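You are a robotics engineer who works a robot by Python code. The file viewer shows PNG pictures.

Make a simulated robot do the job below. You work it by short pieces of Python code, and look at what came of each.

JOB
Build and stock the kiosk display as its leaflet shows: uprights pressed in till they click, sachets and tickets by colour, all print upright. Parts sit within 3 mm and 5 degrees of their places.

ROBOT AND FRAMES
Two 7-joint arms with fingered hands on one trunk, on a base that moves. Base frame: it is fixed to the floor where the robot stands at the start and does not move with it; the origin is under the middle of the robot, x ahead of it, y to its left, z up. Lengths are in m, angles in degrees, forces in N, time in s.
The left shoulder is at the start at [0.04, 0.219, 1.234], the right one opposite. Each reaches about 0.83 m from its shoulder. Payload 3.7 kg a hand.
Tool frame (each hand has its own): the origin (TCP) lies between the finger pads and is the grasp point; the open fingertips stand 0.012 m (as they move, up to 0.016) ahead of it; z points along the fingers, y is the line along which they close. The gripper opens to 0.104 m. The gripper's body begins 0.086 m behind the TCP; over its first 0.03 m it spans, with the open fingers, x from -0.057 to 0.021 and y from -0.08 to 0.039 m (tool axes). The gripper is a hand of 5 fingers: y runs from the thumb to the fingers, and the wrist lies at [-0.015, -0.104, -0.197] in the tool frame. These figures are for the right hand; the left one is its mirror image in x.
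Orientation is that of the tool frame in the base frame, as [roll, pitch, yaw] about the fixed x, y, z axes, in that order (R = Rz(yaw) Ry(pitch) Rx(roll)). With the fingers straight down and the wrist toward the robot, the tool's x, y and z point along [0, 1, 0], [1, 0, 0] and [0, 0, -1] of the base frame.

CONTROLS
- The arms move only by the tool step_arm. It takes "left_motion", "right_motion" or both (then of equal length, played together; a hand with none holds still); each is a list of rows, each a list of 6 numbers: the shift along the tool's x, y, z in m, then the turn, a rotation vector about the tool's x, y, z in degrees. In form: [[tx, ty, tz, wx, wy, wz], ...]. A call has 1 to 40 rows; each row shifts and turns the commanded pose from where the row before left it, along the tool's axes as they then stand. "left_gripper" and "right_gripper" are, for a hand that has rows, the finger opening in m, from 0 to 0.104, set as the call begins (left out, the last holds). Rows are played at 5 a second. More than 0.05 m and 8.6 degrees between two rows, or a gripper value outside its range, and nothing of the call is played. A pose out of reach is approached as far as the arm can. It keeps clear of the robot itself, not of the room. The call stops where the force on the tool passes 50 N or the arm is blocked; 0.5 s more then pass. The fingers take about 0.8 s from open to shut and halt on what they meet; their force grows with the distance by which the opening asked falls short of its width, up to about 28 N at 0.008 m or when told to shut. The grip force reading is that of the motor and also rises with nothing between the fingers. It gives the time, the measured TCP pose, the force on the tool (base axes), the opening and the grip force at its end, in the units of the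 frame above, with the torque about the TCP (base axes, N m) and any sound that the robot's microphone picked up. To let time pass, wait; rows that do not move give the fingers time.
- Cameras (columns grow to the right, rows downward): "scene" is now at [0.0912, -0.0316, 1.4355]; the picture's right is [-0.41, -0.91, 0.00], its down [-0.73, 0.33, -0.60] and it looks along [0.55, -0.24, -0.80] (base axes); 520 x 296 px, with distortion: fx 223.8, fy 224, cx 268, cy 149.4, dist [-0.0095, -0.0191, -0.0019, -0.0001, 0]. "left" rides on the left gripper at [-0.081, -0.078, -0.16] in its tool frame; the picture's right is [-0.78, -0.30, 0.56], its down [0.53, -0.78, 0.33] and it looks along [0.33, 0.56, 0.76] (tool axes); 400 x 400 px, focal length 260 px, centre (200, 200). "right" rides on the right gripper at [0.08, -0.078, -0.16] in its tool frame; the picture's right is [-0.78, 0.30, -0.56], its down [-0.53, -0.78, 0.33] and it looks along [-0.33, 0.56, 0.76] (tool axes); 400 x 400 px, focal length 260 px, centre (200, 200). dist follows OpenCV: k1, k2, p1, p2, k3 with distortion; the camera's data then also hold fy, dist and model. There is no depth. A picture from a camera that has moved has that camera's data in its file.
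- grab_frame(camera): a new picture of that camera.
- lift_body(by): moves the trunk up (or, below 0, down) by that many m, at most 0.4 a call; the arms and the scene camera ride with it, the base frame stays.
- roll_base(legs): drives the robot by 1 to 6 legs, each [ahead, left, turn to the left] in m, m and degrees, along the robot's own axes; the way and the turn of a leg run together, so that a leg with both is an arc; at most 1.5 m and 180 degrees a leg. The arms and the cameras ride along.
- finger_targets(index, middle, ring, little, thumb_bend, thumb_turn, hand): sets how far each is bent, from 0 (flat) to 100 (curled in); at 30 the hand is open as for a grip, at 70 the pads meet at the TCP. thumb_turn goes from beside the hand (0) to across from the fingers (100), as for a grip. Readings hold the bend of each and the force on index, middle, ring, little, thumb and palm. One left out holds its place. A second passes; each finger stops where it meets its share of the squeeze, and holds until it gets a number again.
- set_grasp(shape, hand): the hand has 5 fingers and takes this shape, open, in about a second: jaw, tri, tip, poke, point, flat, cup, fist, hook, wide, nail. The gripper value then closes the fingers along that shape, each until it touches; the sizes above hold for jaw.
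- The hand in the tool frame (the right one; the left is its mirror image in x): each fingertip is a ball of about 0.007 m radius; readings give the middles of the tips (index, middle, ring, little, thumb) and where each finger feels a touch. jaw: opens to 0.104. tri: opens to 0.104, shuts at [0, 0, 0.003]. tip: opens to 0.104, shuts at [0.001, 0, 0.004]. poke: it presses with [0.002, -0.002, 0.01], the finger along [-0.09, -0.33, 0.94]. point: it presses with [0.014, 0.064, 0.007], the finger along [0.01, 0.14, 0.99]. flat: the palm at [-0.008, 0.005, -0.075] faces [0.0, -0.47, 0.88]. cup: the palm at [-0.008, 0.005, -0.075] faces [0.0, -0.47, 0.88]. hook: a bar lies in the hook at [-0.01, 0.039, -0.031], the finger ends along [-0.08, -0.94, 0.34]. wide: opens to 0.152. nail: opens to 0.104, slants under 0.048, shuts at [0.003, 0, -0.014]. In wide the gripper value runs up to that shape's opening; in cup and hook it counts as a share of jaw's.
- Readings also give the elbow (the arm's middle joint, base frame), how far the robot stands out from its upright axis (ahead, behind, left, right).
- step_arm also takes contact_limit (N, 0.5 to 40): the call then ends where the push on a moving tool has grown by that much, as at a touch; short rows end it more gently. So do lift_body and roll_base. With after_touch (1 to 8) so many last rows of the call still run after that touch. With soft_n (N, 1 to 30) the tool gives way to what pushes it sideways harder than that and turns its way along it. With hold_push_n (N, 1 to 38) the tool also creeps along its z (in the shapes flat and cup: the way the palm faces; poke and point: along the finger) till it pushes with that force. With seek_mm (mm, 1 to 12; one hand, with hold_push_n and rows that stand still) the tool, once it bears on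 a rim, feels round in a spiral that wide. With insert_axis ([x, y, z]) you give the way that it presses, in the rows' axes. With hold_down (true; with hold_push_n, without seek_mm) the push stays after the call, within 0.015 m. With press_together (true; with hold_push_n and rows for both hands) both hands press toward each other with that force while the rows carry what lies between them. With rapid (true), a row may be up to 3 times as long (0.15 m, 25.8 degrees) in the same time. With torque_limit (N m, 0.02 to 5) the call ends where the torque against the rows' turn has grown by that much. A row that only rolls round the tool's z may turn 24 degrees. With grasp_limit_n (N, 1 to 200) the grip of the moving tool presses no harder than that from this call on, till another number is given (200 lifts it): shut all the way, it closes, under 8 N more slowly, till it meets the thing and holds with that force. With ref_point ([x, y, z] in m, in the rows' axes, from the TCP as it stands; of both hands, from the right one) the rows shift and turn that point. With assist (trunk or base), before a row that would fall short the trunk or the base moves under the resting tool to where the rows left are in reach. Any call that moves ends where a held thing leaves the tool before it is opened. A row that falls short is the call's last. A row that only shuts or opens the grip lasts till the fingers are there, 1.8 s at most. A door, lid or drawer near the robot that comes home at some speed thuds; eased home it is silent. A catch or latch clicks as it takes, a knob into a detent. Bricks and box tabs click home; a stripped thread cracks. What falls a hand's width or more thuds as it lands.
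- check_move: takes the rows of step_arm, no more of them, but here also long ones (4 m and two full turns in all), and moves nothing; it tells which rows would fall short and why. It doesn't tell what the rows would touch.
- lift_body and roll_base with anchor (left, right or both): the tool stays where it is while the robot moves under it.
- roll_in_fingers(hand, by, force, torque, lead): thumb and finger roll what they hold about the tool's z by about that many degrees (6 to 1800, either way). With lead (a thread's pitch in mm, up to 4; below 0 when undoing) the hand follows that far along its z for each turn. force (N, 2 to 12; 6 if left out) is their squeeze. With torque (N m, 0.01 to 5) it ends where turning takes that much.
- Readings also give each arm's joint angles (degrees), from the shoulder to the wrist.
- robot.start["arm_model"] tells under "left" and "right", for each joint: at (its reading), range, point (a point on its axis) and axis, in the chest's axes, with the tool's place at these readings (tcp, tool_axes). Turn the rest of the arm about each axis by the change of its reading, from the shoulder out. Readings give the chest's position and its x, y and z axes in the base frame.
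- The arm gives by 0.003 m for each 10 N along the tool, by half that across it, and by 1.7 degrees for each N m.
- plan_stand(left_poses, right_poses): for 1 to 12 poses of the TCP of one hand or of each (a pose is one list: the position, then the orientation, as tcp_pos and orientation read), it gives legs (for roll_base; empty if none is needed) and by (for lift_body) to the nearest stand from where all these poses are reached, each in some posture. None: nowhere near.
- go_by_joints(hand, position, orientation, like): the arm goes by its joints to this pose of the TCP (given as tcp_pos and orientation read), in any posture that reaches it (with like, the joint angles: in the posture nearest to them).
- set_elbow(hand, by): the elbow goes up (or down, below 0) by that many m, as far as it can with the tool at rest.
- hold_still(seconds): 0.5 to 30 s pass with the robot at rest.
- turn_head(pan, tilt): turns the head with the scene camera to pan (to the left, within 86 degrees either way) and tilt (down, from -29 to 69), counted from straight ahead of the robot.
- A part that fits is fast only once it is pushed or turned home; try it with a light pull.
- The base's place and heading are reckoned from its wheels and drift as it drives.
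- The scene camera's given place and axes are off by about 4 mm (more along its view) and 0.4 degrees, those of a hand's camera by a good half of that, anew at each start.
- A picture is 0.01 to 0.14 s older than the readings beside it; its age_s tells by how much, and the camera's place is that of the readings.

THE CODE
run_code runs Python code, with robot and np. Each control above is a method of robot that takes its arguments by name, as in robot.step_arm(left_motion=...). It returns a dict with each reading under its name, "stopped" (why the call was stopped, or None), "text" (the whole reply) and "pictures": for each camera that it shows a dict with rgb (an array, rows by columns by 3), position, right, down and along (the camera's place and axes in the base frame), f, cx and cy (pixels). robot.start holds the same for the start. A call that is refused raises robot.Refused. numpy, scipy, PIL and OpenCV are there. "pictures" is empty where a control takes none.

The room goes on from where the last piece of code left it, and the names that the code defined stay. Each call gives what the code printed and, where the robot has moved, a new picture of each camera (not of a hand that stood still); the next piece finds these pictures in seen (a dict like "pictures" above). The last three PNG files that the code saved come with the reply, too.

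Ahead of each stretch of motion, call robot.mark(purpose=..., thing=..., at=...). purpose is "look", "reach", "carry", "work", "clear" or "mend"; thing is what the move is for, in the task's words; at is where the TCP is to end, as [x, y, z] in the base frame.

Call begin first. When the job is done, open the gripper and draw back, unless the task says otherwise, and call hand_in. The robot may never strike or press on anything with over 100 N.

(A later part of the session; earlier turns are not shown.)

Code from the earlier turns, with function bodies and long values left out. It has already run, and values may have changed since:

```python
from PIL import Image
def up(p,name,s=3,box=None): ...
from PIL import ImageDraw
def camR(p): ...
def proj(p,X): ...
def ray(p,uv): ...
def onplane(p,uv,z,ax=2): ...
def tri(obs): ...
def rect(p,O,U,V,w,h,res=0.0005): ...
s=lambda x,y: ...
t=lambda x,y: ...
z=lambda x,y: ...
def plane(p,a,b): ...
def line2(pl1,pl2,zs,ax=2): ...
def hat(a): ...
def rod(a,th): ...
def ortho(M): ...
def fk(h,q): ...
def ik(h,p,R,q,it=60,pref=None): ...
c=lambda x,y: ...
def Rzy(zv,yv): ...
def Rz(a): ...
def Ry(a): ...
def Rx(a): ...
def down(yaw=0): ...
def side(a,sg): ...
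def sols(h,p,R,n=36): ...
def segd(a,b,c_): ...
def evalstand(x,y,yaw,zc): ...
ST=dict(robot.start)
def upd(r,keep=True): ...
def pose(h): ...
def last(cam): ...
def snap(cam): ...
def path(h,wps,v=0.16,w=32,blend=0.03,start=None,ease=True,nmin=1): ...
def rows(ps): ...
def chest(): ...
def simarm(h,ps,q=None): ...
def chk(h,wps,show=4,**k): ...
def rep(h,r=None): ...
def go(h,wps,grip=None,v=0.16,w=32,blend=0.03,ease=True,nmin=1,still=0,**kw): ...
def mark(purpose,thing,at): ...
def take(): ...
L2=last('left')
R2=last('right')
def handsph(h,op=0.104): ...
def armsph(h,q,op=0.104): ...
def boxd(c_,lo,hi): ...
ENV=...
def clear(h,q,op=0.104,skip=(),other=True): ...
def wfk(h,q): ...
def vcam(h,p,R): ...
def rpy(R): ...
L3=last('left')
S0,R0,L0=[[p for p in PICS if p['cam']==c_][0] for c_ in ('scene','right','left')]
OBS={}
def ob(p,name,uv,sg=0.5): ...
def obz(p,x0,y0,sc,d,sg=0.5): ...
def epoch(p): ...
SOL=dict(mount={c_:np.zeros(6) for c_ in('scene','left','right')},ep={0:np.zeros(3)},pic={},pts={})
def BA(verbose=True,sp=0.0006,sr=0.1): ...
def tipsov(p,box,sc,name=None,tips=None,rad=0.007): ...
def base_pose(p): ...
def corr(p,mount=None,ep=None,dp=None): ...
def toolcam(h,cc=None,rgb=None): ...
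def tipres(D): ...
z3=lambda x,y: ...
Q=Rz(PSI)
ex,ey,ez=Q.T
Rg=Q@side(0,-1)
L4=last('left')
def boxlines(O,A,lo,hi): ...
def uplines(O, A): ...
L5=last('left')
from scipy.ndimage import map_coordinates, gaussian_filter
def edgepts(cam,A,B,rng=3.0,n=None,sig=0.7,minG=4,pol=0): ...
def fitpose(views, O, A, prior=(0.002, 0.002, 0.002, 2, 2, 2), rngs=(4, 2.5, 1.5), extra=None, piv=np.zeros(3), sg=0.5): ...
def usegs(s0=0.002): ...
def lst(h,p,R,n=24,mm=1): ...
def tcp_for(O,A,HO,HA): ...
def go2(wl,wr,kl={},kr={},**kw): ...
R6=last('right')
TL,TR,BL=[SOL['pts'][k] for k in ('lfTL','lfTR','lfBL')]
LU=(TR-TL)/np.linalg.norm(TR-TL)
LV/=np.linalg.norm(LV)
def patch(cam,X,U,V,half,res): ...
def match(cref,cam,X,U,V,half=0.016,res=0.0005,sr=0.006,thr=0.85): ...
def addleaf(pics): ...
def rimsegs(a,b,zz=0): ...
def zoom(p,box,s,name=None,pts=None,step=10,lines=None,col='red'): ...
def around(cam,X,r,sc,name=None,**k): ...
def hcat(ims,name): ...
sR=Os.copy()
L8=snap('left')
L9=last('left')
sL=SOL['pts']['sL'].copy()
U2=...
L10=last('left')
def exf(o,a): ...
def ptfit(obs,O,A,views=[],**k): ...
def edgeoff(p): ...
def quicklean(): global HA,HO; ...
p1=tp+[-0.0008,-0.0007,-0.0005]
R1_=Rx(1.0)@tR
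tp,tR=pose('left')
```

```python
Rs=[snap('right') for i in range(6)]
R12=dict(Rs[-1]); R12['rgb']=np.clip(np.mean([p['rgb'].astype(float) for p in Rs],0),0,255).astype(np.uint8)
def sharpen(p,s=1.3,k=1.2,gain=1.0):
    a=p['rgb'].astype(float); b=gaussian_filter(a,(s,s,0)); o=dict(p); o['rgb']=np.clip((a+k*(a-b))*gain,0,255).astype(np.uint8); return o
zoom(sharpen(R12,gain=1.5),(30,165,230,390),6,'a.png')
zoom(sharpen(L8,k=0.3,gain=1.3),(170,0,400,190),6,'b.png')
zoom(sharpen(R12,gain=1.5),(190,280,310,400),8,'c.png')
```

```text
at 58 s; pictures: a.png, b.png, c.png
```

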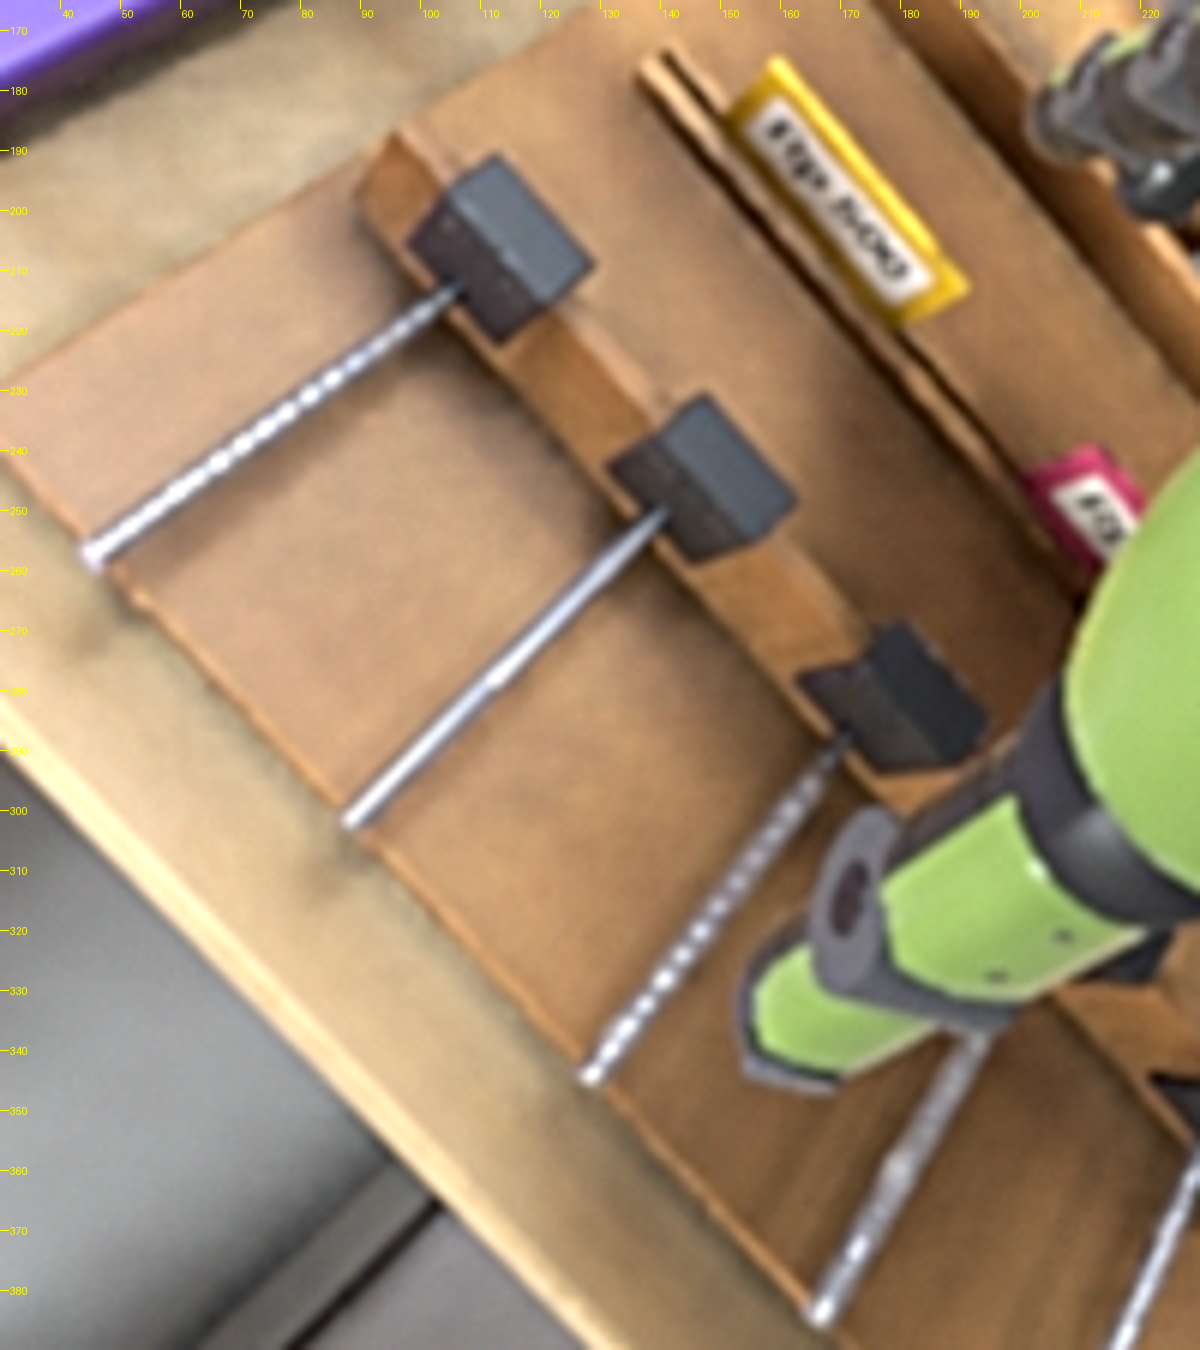

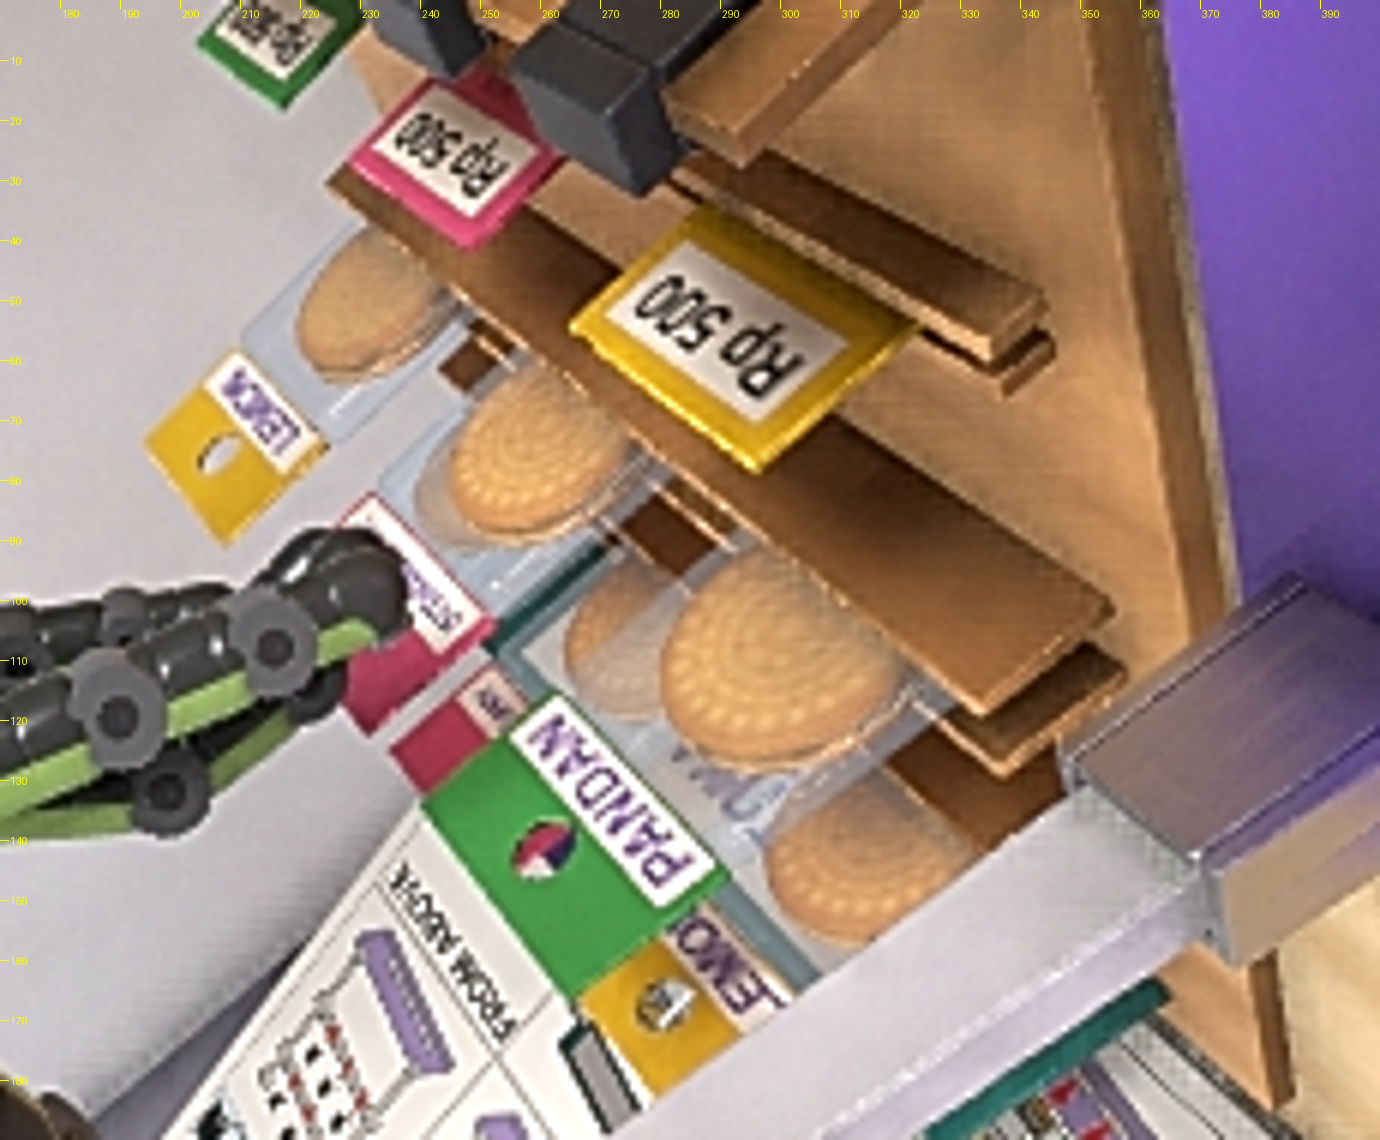

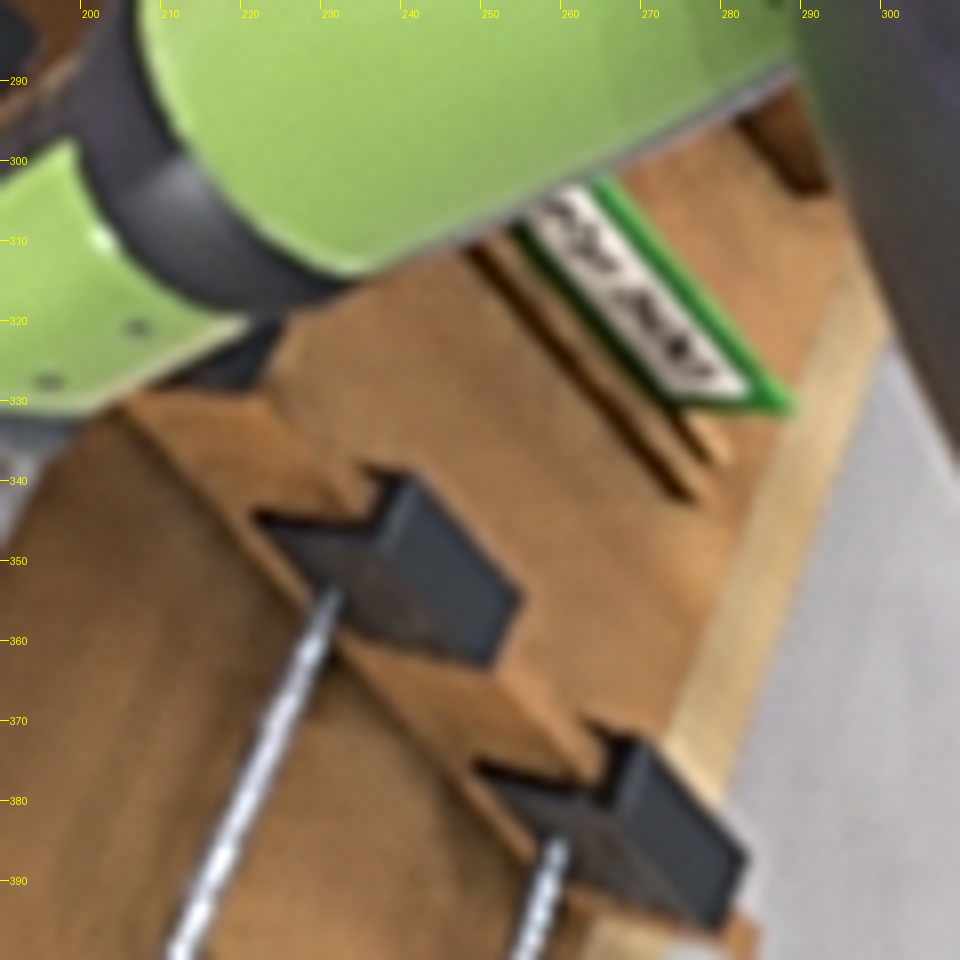

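```python
obz(R6,30,165,6,{'h1BL':(495,152),'h1BR':(596,265),'h1FR':(547,303),'h1FL':(445,192),'h1tip':(92,554),'h1root':(465,285),'h1pL':(405,242),'h2tip':(352,820),'h3tip':(591,1076),'h4tip':(822,1315),'h2root':(668,513),'tyTL':(778,55),'tyTR':(972,285),'tpTL':(1097,443)})
obz(R6,190,280,8,{'tgTR':(797,410)})
obz(L8,170,0,6,{'h1FL':(600,115),'h1FR':(510,65),'h1BL':(637,197),'tyTL':(758,472),'tyTR':(568,328),'tpTL':(468,250),'tpTR':(345,165),'tgTL':(284,110),'tgTR':(197,42),
   'sgTL':(565,1003),'sgTR':(420,803),'sgH':(545,848),'sgBL':(733,880),'sgBR':(555,692),'syTL':(226,547),'syTR':(143,440),'syH':(216,455),'byTL':(657,1098),'byH':(667,1005),'spTL':(370,738)})
obz(R0,90,30,6,{'h1tip':(158,732),'h2tip':(317,846),'h3tip':(459,946),'h4tip':(597,1044),'h5tip':(720,1135),'h6tip':(837,1216),'h1root':(250,617),'h2root':(402,712),'tyTL':(397,452),'tyTR':(533,560),'tpTL':(626,640),'tpTR':(745,740),
   'sgTL':(570,178),'sgTR':(730,335),'sgH':(623,285),'spTL':(800,392),'spTR':(940,530),'spH':(842,485),'syTL':(1000,583),'syTR':(1130,700),'syH':(1037,662),'byTL':(645,92),'byTR':(783,230),'byH':(690,190),'bpTL':(850,285),'bpTR':(978,415),'bpH':(890,381),'bgTL':(1030,475),'bgTR':(1157,588),'bgH':(1067,550)},0.7)
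obz(R2,0,0,4,{'h1tip':(488,1246),'h2tip':(626,1275),'h1root':(535,1047),'h2root':(656,1092),'sgTL':(716,641),'byTL':(747,504),'tyTL':(601,868),'tyTR':(731,917)},0.6)
obz(L9,0,0,4,{'byTL':(672,438),'byTR':(641,361),'byH':(683,398),'bpH':(643,303),'bpTL':(629,334),'bpTR':(608,272),'spTR':(616,143),'spTL':(628,172),'tyTL':(865,145),'tyTR':(826,86)},0.6)
BA(['h','t','sg','sp','sy','by','bp','bg'],sp=0.0006,sr=0.08)
```

```text
rms 0.6846398213447822
scene [-0.3 -2.   2. ] [ 0.36 -0.5  -0.32] sd [2.  2.2 1.4] [0.15 0.14 0.09]
left [0.  1.1 1.5] [-0.27  0.02 -0.11] sd [0.4 0.4 0.5] [0.05 0.07 0.07]
right [ 0.2  1.9 -1.3] [-0.02  0.04 -0.15] sd [0.5 0.6 0.8] [0.1  0.1  0.07]
ep {0: array([0.0026, 0.0016, 0.0003])}
trayBL [ 0.79   -0.2429  0.7627] [0.8 0.8 0.8] {13: (0.2, 0.5), 2: (-0.1, 0.0), 11: (0.2, -0.4), 0: (0.2, -0.3), 1: (-1.8, -0.1), 4: (-1.0, 0.3), 7: (1.0, 0.0), 16: (-0.2, -0.4)}
h1BL [ 0.534  -0.2493  0.802 ] [0.5 0.6 0.5] {21: (0.1, -0.3), 27: (-0.0, -0.2)}
h1FR [ 0.5244 -0.27    0.8016] [0.5 0.7 0.6] {21: (0.2, -0.4), 27: (-0.1, -0.3)}
h1FL [ 0.5245 -0.2495  0.8019] [0.5 0.6 0.5] {21: (0.2, -0.4), 27: (-0.1, -0.3)}
h1tip [ 0.465  -0.2573  0.7905] [0.7 0.6 1.8] {21: (0.1, -0.2), 1: (0.2, 0.2), 7: (-0.2, 0.5)}
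h1root [ 0.5264 -0.2602  0.779 ] [1.1 0.7 2.6] {21: (-0.2, 0.6), 1: (2.2, -1.9), 7: (-0.9, -0.3)}
h2tip [ 0.4638 -0.3024  0.7898] [0.7 0.7 2. ] {21: (-0.0, 0.1), 1: (-0.3, -0.2), 7: (0.1, -0.2)}
h3tip [ 0.4617 -0.3468  0.7908] [0.8 1.1 2.7] {21: (-0.0, -0.0), 1: (0.1, 0.0)}
h4tip [ 0.4606 -0.3925  0.7896] [0.9 1.5 2.6] {21: (0.1, 0.0), 1: (-0.3, -0.0)}
h2root [ 0.523  -0.3055  0.7826] [1.5 0.9 2.8] {21: (-0.6, 0.4), 1: (0.4, -0.6), 7: (0.5, -1.6)}
tyTL [ 0.5856 -0.2642  0.7978] [0.6 0.6 0.5] {21: (0.2, 0.2), 27: (0.1, 0.1), 1: (-1.0, -0.9), 7: (0.5, -0.0), 31: (0.3, -0.3)}
tyTR [ 0.5829 -0.3145  0.7983] [0.6 0.7 0.6] {21: (-0.2, 0.7), 27: (0.1, 0.5), 1: (-0.1, 0.6), 7: (-0.5, 0.3), 31: (-0.6, 0.5)}
tpTL [ 0.5813 -0.3492  0.7979] [0.7 0.8 0.7] {21: (-0.0, 0.3), 27: (0.1, 0.2), 1: (-0.4, 0.1)}
tgTR [ 0.5759 -0.4838  0.7974] [0.9 1.5 0.9] {21: (-0.2, 0.3), 27: (0.1, 0.3)}
tpTR [ 0.5783 -0.397   0.7992] [1.  1.6 0.8] {27: (-0.0, 0.0), 1: (-0.0, 0.0)}
sgTL [ 0.6455 -0.2628  0.8602] [0.9 0.7 0.6] {27: (0.0, -0.1), 1: (-0.1, -0.3), 7: (0.1, -0.0)}
sgTR [ 0.6426 -0.3222  0.8592] [1.3 1.3 0.7] {27: (0.0, -0.2), 1: (0.1, -0.4)}
sgH [ 0.6428 -0.2914  0.847 ] [1.3 1.2 0.6] {27: (-0.0, 0.1), 1: (-0.1, 0.4)}
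syTL [ 0.639  -0.4322  0.859 ] [1.3 1.7 0.8] {27: (0.0, -0.1), 1: (0.0, -0.2)}
syTR [ 0.635  -0.4905  0.8594] [1.4 2.  0.9] {27: (-0.0, 0.3), 1: (-0.2, 0.7)}
syH [ 0.636  -0.4607  0.8477] [1.3 1.8 0.8] {27: (-0.0, 0.1), 1: (-0.1, 0.3)}
byTL [ 0.7045 -0.2676  0.8594] [1.9 1.1 1.2] {27: (4.1, 5.3), 1: (0.2, 0.3), 7: (1.2, 1.9), 31: (-0.8, -1.4)}
byH [ 0.7033 -0.2938  0.8467] [1.3 1.1 0.6] {27: (-0.1, -0.0), 1: (-0.2, 0.1), 31: (0.1, 0.2)}
spTL [ 0.6401 -0.3472  0.8613] [2.6 1.5 1.7] {27: (-2.3, -0.2), 1: (-0.2, -0.2), 31: (2.3, 6.2)}
spTR [ 0.6391 -0.4067  0.8587] [1.2 1.7 1.1] {1: (0.0, -0.0), 31: (0.0, -0.0)}
byTR [ 0.7008 -0.3224  0.8599] [1.4 1.5 1.1] {1: (0.1, -0.1), 31: (0.1, -0.1)}
bpTL [ 0.7013 -0.3486  0.8606] [1.5 1.6 1.1] {1: (-0.1, 0.2), 31: (-0.2, 0.1)}
bpTR [ 0.6977 -0.4061  0.8598] [1.5 1.8 1.2] {1: (-0.2, 0.2), 31: (-0.2, 0.1)}
bpH [ 0.6998 -0.3787  0.8472] [1.5 1.7 1.2] {1: (-0.0, 0.0), 31: (-0.0, 0.0)}
at 58 s; pictures: none, as the robot has not moved
```

```python
for k in ('byTL','spTL'): OBS.pop(k); SOL['pts'].pop(k)
ZS=0.8055; sR[2]=ZS; sL[2]=ZS; ZF=ZS-0.025
ENV['upL']=(sL+[-0.007,-0.02,-0.03],sL+[0.007,0.02,0.275]); ENV['upR']=(sR+[-0.007,-0.02,-0.03],sR+[0.007,0.02,0.275])
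MID=(sL+sR)/2
ST0=dict(ST)
class stand:
    def __init__(s,dx=0,dy=0,dyaw=0,dz=0): s.a=(dx,dy,dyaw,dz)
    def __enter__(s):
        s.old=(ST['chest position'],ST['chest axes']); dx,dy,dyaw,dz=s.a
        ST['chest position']=list(np.array(s.old[0])+[dx,dy,dz]); ST['chest axes']=(np.array(s.old[1])@Rz(dyaw).T).tolist()
    def __exit__(s,*a): ST['chest position'],ST['chest axes']=s.old
def best(h,p,R,op=0.02,skip=('table','tray'),n=24,mm=3):
    C,Rc=chest(); out=[]
    for q,m,E,W in sols(h,Rc.T@(np.array(p)-C),Rc.T@R,n):
        if m>mm and q[5]<0 and (E[0]>0.2 or abs(E[1])>0.19): out.append((clear(h,q,op,skip=skip,other=False),int(m),np.round(q).astype(int).tolist()))
    return sorted(out,key=lambda o:o[2][2])
for st in [(0,0,0,0),(0,0,0,-0.1),(0.04,0,0,0),(0.04,0.02,0,0),(0.02,0,-8,0)]:
  with stand(*st):
    print('stand',st)
    for n,p,R in [('b1',[0.775,-0.046,0.784],Q@side(0,-1)),('b2',[0.772,-0.081,0.784],Q@side(0,-1)),('b2 a8',[0.765,-0.081,0.784],Q@side(8,-1)),('up',[0.591,-0.075,1.035],Q@down())]:
        print('  ',n,[(o[2][2],o[1],o[0][0],o[0][1]) for o in best('left',p,R,n=14)])
```

```text
stand (0, 0, 0, 0)
   b1 [(-123, 7, 0.013, 'leaf1:11'), (-97, 20, 0.013, 'leaf1:11'), (-72, 20, 0.013, 'leaf1:11'), (-47, 20, 0.014, 'leaf1:11'), (-22, 16, 0.013, 'leaf1:11'), (3, 11, 0.003, 'upL:26'), (29, 7, -0.005, 'upL:26'), (55, 3, -0.012, 'upL:25'), (136, 4, -0.008, 'upL:25')]
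   b2 []
   b2 a8 [(-121, 20, 0.006, 'leaf1:10'), (-96, 26, 0.006, 'leaf1:10'), (-72, 25, 0.007, 'leaf1:10'), (-47, 21, 0.003, 'upL:26'), (-23, 14, -0.015, 'upL:26'), (1, 6, -0.035, 'upL:26')]
   up [(-133, 5, 0.07, 'upL:9'), (-120, 17, 0.07, 'upL:9'), (-104, 24, 0.07, 'upL:9'), (-87, 7, 0.07, 'upL:9')]
stand (0, 0, 0, -0.1)
   b1 [(-123, 14, 0.013, 'leaf1:11'), (-98, 35, 0.013, 'leaf1:11'), (-72, 34, 0.014, 'leaf1:11'), (-47, 29, 0.014, 'leaf1:11'), (-23, 20, 0.013, 'leaf1:11'), (0, 10, -0.003, 'upL:26')]
   b2 [(-120, 17, -0.007, 'leaf1:11'), (-95, 28, -0.007, 'leaf1:11'), (-70, 27, -0.007, 'leaf1:11'), (-46, 23, -0.007, 'leaf1:11'), (-22, 15, -0.006, 'leaf1:11'), (2, 7, -0.02, 'upL:26')]
   b2 a8 [(-121, 26, 0.007, 'leaf1:10'), (-96, 34, 0.007, 'leaf1:10'), (-71, 33, 0.007, 'leaf1:10'), (-47, 27, 0.007, 'leaf1:10'), (-24, 17, -0.007, 'upL:26'), (-2, 5, -0.039, 'upL:26')]
   up [(-115, 20, 0.069, 'upL:9'), (-98, 24, 0.069, 'upL:9'), (-80, 4, 0.069, 'upL:9')]
stand (0.04, 0, 0, 0)
   b1 [(-124, 15, 0.013, 'leaf1:11'), (-98, 33, 0.013, 'leaf1:11'), (-73, 33, 0.013, 'leaf1:11'), (-48, 28, 0.013, 'leaf1:11'), (-24, 20, 0.013, 'leaf1:11'), (-1, 10, 0.0, 'upL:26')]
   b2 [(-121, 18, -0.007, 'leaf1:11'), (-96, 27, -0.007, 'leaf1:11'), (-72, 26, -0.007, 'leaf1:11'), (-47, 22, -0.007, 'leaf1:11'), (-23, 15, -0.006, 'leaf1:11'), (1, 6, -0.015, 'upL:26')]
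   b2 a8 [(-122, 25, 0.006, 'leaf1:10'), (-97, 32, 0.006, 'leaf1:10'), (-72, 31, 0.007, 'leaf1:10'), (-48, 26, 0.007, 'leaf1:10'), (-25, 16, -0.004, 'upL:26'), (-3, 5, -0.034, 'upL:26')]
   up [(-127, 3, 0.07, 'upL:9'), (-116, 14, 0.07, 'upL:9'), (-102, 21, 0.07, 'upL:9')]
stand (0.04, 0.02, 0, 0)
   b1 [(-122, 16, 0.013, 'leaf1:11'), (-97, 29, 0.013, 'leaf1:11'), (-72, 29, 0.013, 'leaf1:11'), (-48, 24, 0.013, 'leaf1:11'), (-24, 17, 0.013, 'leaf1:11'), (0, 8, 0.006, 'upL:26')]
   b2 [(-120, 18, -0.007, 'leaf1:11'), (-95, 22, -0.007, 'leaf1:11'), (-71, 21, -0.007, 'leaf1:11'), (-46, 17, -0.007, 'leaf1:11'), (-22, 11, -0.006, 'leaf1:11'), (2, 4, -0.009, 'upL:26')]
   b2 a8 [(-120, 25, 0.006, 'leaf1:10'), (-96, 28, 0.006, 'leaf1:10'), (-72, 27, 0.006, 'leaf1:10'), (-48, 22, 0.007, 'leaf1:10'), (-25, 13, -0.002, 'upL:26'), (-2, 3, -0.029, 'upL:26')]
   up [(-115, 12, 0.07, 'upL:9'), (-101, 18, 0.07, 'upL:9')]
stand (0.02, 0, -8, 0)
   b1 [(-129, 5, 0.013, 'leaf1:11'), (-102, 43, 0.013, 'leaf1:11'), (-75, 44, 0.013, 'leaf1:11'), (-48, 38, 0.013, 'leaf1:11'), (-24, 29, 0.013, 'leaf1:11'), (0, 18, 0.004, 'upL:26'), (23, 8, -0.025, 'upL:26')]
   b2 [(-126, 9, -0.007, 'leaf1:11'), (-100, 38, -0.007, 'leaf1:11'), (-74, 38, -0.007, 'leaf1:11'), (-48, 33, -0.007, 'leaf1:11'), (-24, 25, -0.006, 'leaf1:11'), (0, 15, -0.014, 'upL:26'), (24, 5, -0.029, 'upL:25')]
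   b2 a8 [(-127, 20, 0.006, 'leaf1:10'), (-101, 42, 0.006, 'leaf1:10'), (-74, 42, 0.007, 'leaf1:10'), (-48, 36, 0.007, 'leaf1:10'), (-24, 26, 0.004, 'upL:26'), (-2, 14, -0.029, 'upL:26')]
   up [(-135, 7, 0.07, 'upL:9'), (-123, 21, 0.07, 'upL:9'), (-107, 23, 0.07, 'upL:9'), (-89, 3, 0.07, 'upL:9')]
at 58 s; pictures: none, as the robot has not moved
```

```python
c2,c0,c3,c4,c5,c9,c10=[corr(p) for p in (L2,L0,L3,L4,L5,L9,L10)]
for n,a,b in [('b1 far',(355,158),(438,163)),('b2 far',(445,75),(553,73))]:
    print(n,onplane(c2,(155+a[0]/6,165+a[1]/6),0.790),onplane(c0,(160+b[0]/8,80+b[1]/8),0.790))
B1=np.array([0.678,-0.0427,0]);B2=np.array([0.6772,-0.0776,0])
def barview(cam,B,side_=0.002): return rect(cam,B+ey*side_-0.015*ex+[0,0,0.80],ex,-ez,0.26,0.045,0.0002)
ims=[barview(c,B1) for c in (c3,c4,c10,c9)]+[barview(c,B2) for c in (c3,c10,c9)]
im=Image.fromarray(np.vstack(ims)); d=ImageDraw.Draw(im)
for k in range(-1,25):
    x=(0.015+k*0.01)/0.0002; d.text((x+2,0),str(k*10),fill='red')
    for j in range(len(ims)): d.line([(x,j*225+10),(x,j*225+25)],fill='red')
for j in range(len(ims)):
    for k in range(1,5): d.line([(0,j*225+k*50),(30,j*225+k*50)],fill='red'); d.text((32,j*225+k*50-5),'%.2f'%(0.8-0.01*k),fill='red')
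im.save('a.png')
ims=[rect(c,np.array([0.66,-0.03,0.79]),ex,-ey,0.26,0.07,0.0002) for c in (c2,c0)]
Image.fromarray(np.vstack(ims)).save('b.png')
Image.fromarray(np.hstack([rect(c,U2+0.10*ex+0.0195*ey+[0,0,0.012],ex,-ez,0.032,0.024,0.00005) for c in (c4,c5)])).save('c.png')
```

```text
b1 far [ 0.9068 -0.0515  0.79  ] [ 0.9079 -0.0505  0.79  ]
b2 far [ 0.9048 -0.0871  0.79  ] [ 0.906  -0.0863  0.79  ]
at 58 s; pictures: a.png, b.png, c.png
```

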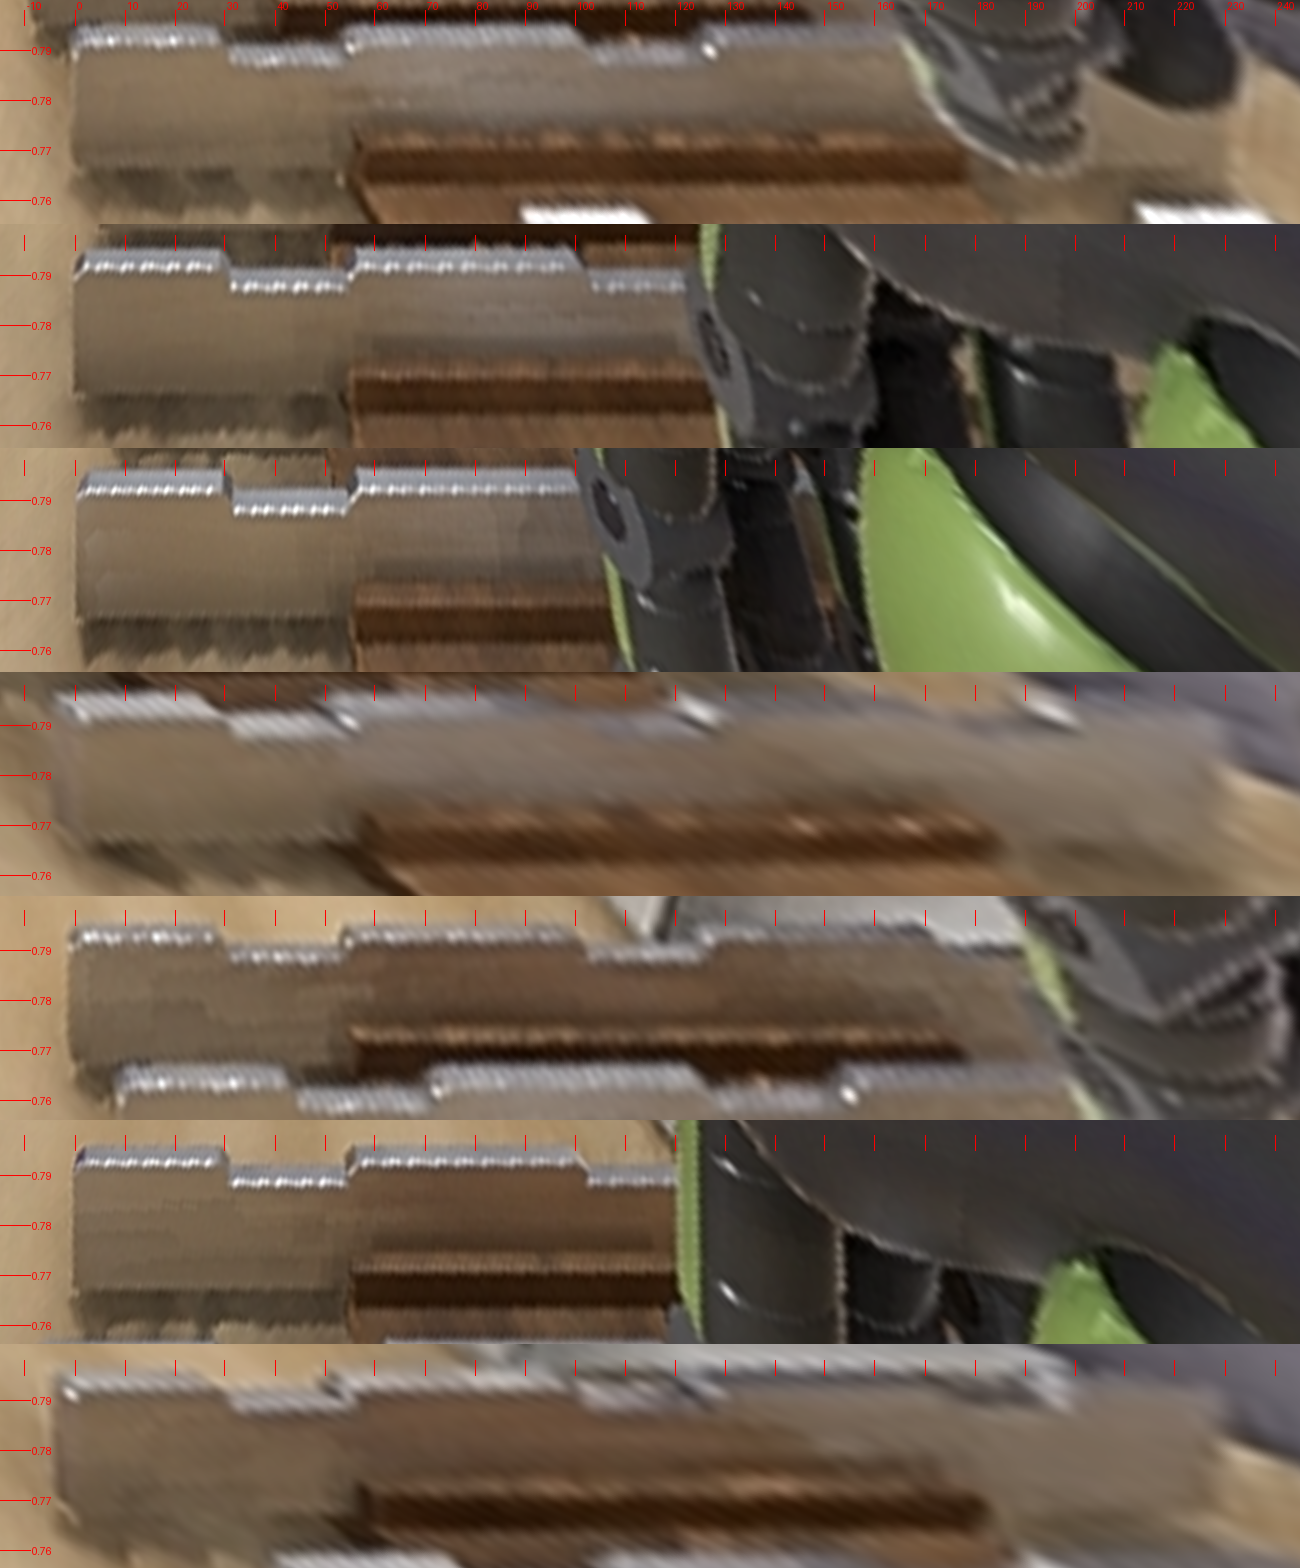

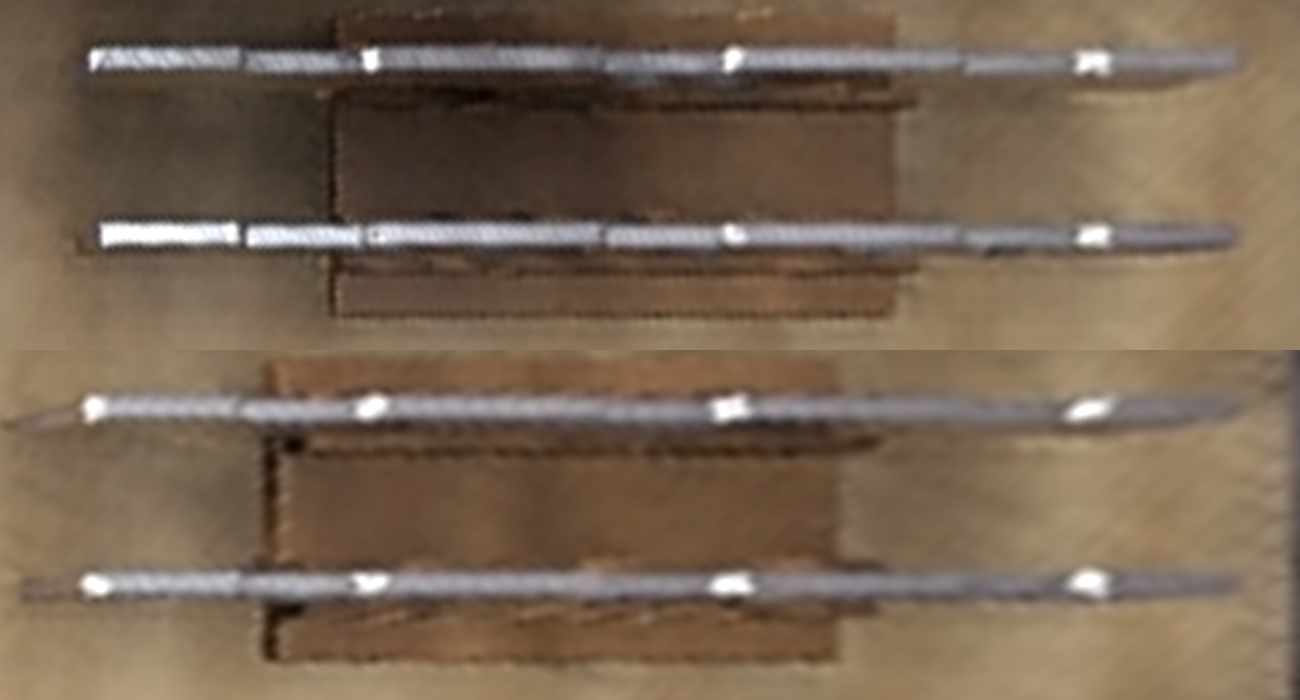

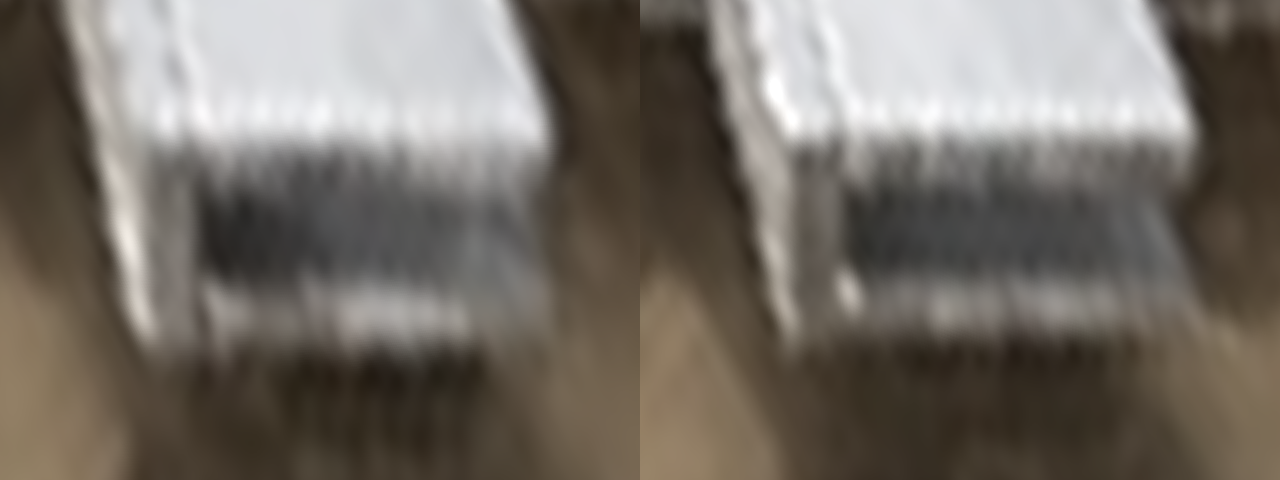

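```python
LN=np.cross(LU,LV); LN=LN*np.sign(-LN[0])
for k in ('leaf1','leaf2','leaf3'): ENV.pop(k)
LA=np.array([LU,LV,LN]).T
def clear(h,q,op=0.104,skip=(),other=True,frm=0):
    c_,r_=armsph(h,q,op); best=(9,None); c_=c_[frm:];r_=r_[frm:]
    for n,(lo,hi) in ENV.items():
        if n in skip: continue
        d=boxd(c_,lo,hi)-r_; best=min(best,(round(float(d.min()),3),n+':%d'%(d.argmin()+frm)))
    d=boxd((c_-TL)@LA,(0,0,-0.005),(0.42,0.30,0))-r_; best=min(best,(round(float(d.min()),3),'leaf:%d'%(d.argmin()+frm)))
    if other:
        o='right' if h=='left' else 'left'; c2,r2=armsph(o,np.array(ST[o+'_joint angles']))
        d=np.linalg.norm(c_[:,None]-c2[None],axis=2)-r_[:,None]-r2[None]; best=min(best,(round(float(d.min()),3),'other'))
    return best
def sim(h,wps,op=0.03,skip=('table',),every=2,q=None,start=None,check=True,frm=0,**k):
    ps=path(h,wps,start=start,**k); o=simarm(h,ps,q)
    if check and start is None: print(len(ps)-1,'rows:',robot.check_move(**{h+'_motion':rows(ps)[:40]})['text'].split('\n'+h+' fingertips')[0])
    for i in sorted(set(list(range(0,len(o),every))+[len(o)-1])): print('  ',ps[i][0].round(3),np.round(o[i][0]).astype(int),'e%.3f'%o[i][1],'E',o[i][2].round(2),clear(h,o[i][0],op,skip,frm=frm))
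    return o[-1][0],ps[-1]
B1=np.array([0.678,-0.0427,0.766]);B2=np.array([0.6772,-0.0776,0.766])
gb1=B1+0.094*ex+[0,0,0.019]
tp,tR=pose('left')
wl=[(tp+[-0.045,0,0.003],tR),([0.555,0.17,0.94],Q@side(70,-1)),([0.70,0.16,0.92],Q@side(30,-1)),([0.765,0.03,0.88],Q@side(6,-1)),(gb1+[-0.004,0,0.05],Rg),(gb1+[0,0,0.02],Rg)]
q_,e_=sim('left',wl+[(gb1,Rg)],op=0.036)
Rb=Q@down(); pb=MID+[0,0,0.175]-0.0205*ey
wl2=[(gb1+[0,0,0.03],Rg),(gb1+[-0.03,0,0.13],Rg),([0.70,-0.07,0.985],Q@down(-35)),([0.65,-0.081,0.98],Rb),(pb,Rb),(pb+[0,0,-0.07],Rb)]
sim('left',wl2,op=0.005,q=q_,start=e_)
```

```text
23 rows: every row is in reach
   [0.593 0.062 0.928] [ 23  43 -88 125 -65 -59   5] e0.000 E [0.43 0.46 1.01] (-0.006, 'upL:12')
   [0.568 0.062 0.93 ] [ 20  42 -89 126 -68 -61   3] e0.000 E [0.42 0.46 1.  ] (0.009, 'upL:12')
   [0.551 0.103 0.934] [ 18  51 -90 135 -65 -61   6] e0.000 E [0.41 0.5  1.03] (0.022, 'upL:9')
   [0.558 0.16  0.939] [ 21  67 -88 143 -57 -54  16] e0.000 E [0.41 0.55 1.1 ] (0.043, 'upL:9')
   [0.597 0.167 0.934] [ 32  71 -83 142 -29 -44  15] e0.000 E [0.42 0.56 1.14] (0.029, 'upL:10')
   [0.643 0.164 0.928] [ 49  70 -84 134   7 -35   3] e0.000 E [0.45 0.55 1.15] (0.028, 'upL:5')
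   [0.688 0.16  0.921] [ 67  66 -92 121  46 -30 -17] e0.000 E [0.49 0.53 1.18] (0.044, 'upL:2')
   [0.72  0.12  0.908] [ 75  54 -97 106  72 -32 -29] e0.000 E [0.54 0.48 1.18] (0.063, 'upL:15')
   [0.747 0.066 0.891] [ 75  40 -96  87  93 -37 -42] e0.000 E [0.58 0.41 1.17] (0.051, 'upL:22')
   [0.765 0.011 0.869] [ 73  25 -92  66 105 -45 -52] e0.000 E [0.59 0.34 1.15] (0.05, 'upL:22')
   [ 0.768 -0.041  0.836] [ 69  11 -90  46 110 -49 -59] e0.000 E [0.59 0.26 1.12] (0.038, 'leaf:10')
   [ 0.772 -0.046  0.791] [ 64   3 -87  29 113 -50 -72] e0.000 E [0.57 0.22 1.1 ] (0.022, 'leaf:10')
   [ 0.772 -0.046  0.785] [ 64   2 -86  26 114 -51 -74] e0.000 E [0.57 0.21 1.1 ] (0.02, 'leaf:10')
   [ 0.772 -0.046  0.785] [ 64   2 -86  26 114 -51 -74] e0.000 E [0.57 0.21 1.1 ] (0.029, 'leaf:10')
   [ 0.772 -0.046  0.81 ] [ 66   6 -88  36 112 -50 -66] e0.000 E [0.58 0.24 1.11] (0.033, 'leaf:10')
   [ 0.756 -0.046  0.87 ] [ 73  15 -92  55 108 -48 -51] e0.000 E [0.6  0.28 1.14] (0.052, 'upL:22')
   [ 0.74  -0.048  0.918] [ 79  19 -95  68 104 -46 -36] e0.000 E [0.61 0.3  1.18] (0.032, 'upL:22')
   [ 0.73  -0.053  0.935] [  85   21 -102   79   93  -39   -8] e0.000 E [0.61 0.31 1.21] (0.028, 'upL:22')
   [ 0.72  -0.059  0.951] [  91   21 -107   87   78  -38   23] e0.000 E [0.61 0.31 1.23] (0.05, 'upL:21')
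   [ 0.71  -0.064  0.968] [  94   20 -108   92   65  -45   49] e0.000 E [0.61 0.3  1.25] (0.043, 'upL:21')
   [ 0.7   -0.069  0.982] [  95   17 -107   96   58  -55   68] e0.000 E [0.61 0.29 1.26] (0.051, 'upL:21')
   [ 0.683 -0.074  0.983] [  95   13 -106   98   55  -66   85] e0.000 E [0.61 0.27 1.26] (0.055, 'upL:20')
   [ 0.665 -0.078  0.982] [  95    8 -106   98   54  -77   99] e0.000 E [0.61 0.24 1.26] (0.048, 'upR:22')
   [ 0.637 -0.081  0.98 ] [  94    3 -105   99   56  -87  111] e0.000 E [0.6  0.21 1.25] (0.047, 'upR:22')
   [ 0.592 -0.08   0.964] [  92    1 -106  105   55  -92  119] e0.000 E [0.6  0.2  1.24] (0.06, 'upR:15')
   [ 0.59  -0.08   0.917] [  87   -1 -111  102   50  -89  122] e0.000 E [0.6  0.19 1.21] (0.044, 'upL:27')
   [ 0.59 -0.08  0.91] [  87   -1 -111  101   49  -88  122] e0.000 E [0.6  0.19 1.21] (0.04, 'upL:27')
at 58 s; pictures: scene
```

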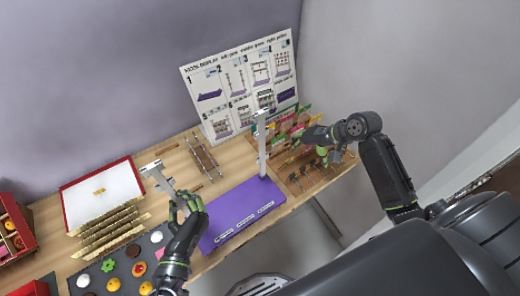

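```python
tp,tR=pose('left')
mark('clear','second upright',tp+[-0.045,0,0])
r=upd(robot.step_arm(left_motion=[[-0.001,0,0,0,0,0],[0]*6],left_gripper=0.028)); rep('left',r)
tp,tR=pose('left')
wl=[(tp+[-0.048,0.002,0.003],tR),([0.56,0.165,0.94],Q@side(68,-1)),([0.70,0.165,0.92],Q@side(30,-1)),([0.765,0.03,0.88],Q@side(6,-1)),(gb1+[-0.004,0,0.055],Rg),(gb1+[0,0,0.024],Rg)]
mark('reach','lower bar',gb1)
go('left',wl,v=0.14,blend=0.025)
```

```text
left t 60.1 stop: None p [0.5931, 0.0625, 0.9283] o [-124.2, -86.6, -58.1] F [-0.8, 0.9, -0.4] M [0.0, 0.0, 0.03] w 0.0281 g 0.1 ff [0.0, 0.1, 0.1, 0.1, 0.0, 0.0] 
   q [22.7, 42.9, -87.5, 124.6, -66.0, -58.5, 5.2] E [0.4346, 0.4633, 1.0083]
   >> left joints allow a turn about the tool's z of: [90.0, -170.0]
left t 65.4 stop: None p [0.7758, -0.0464, 0.8106] o [179.9, -0.3, -2.1] F [0.6, 0.4, -0.4] M [0.04, 0.0, 0.01] w 0.028 g 0.1 ff [0.0, 0.1, 0.1, 0.0, 0.0, 0.0] 
   q [65.7, 6.7, -85.4, 36.2, 109.3, -50.3, -65.9] E [0.5811, 0.2375, 1.1075]
   >> left joints allow a turn about the tool's z of: [10.0, -20.0]
at 65 s; pictures: scene, right, left
```

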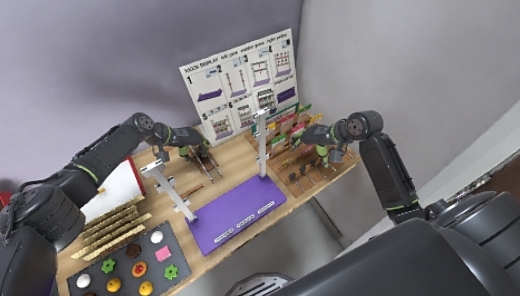

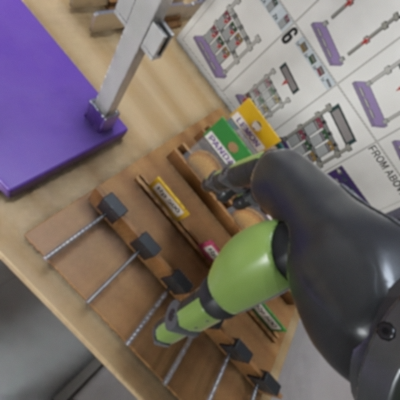

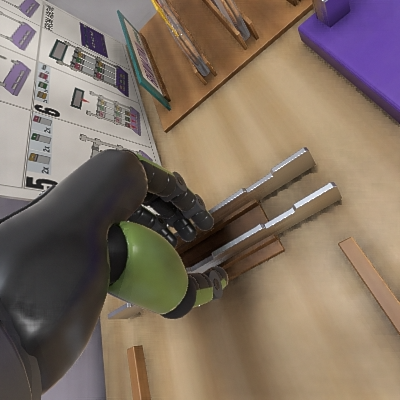

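```python
take();L17=last('left');R13=last('right');S17=last('scene')
addleaf([L17,S17]); BA(False,sp=0.0006,sr=0.08)
BS=[0,0.0305,0.0545,0.1025,0.1265,0.1745,0.1985,0.229]
def barlines(O,A):
    L=boxlines(O,A,(0,-0.002,0),(0.229,0.002,0.022))
    for i in (0,2,4,6): L+=boxlines(O,A,(BS[i],-0.002,0.022),(BS[i+1],0.002,0.026))
    return L
zoom(corr(L17),(90,130,360,340),5,'a.png',lines=barlines(B1,Q)+barlines(B2,Q))
Image.fromarray(rect(corr(L17),TL+0.21*LU+0.155*LV,LU,LV,0.21,0.14,0.00016)).save('b.png')
zoom(L17,(100,0,260,140),8,'c.png')
```

```text
64 left 5; 62 scene 22; rms 0.4182550862506774
scene [-0.2 -2.2  2.2] [ 0.37 -0.5  -0.32] sd [2.  2.2 1.4] [0.15 0.14 0.09]
left [0.1 1.  1.6] [-0.27  0.02 -0.1 ] sd [0.4 0.4 0.5] [0.05 0.07 0.07]
right [ 0.1  1.8 -1.2] [-0.02  0.02 -0.16] sd [0.5 0.6 0.8] [0.1  0.09 0.07]
ep {0: array([0.0026, 0.0016, 0.0003])}
at 65 s; pictures: a.png, b.png, c.png
```

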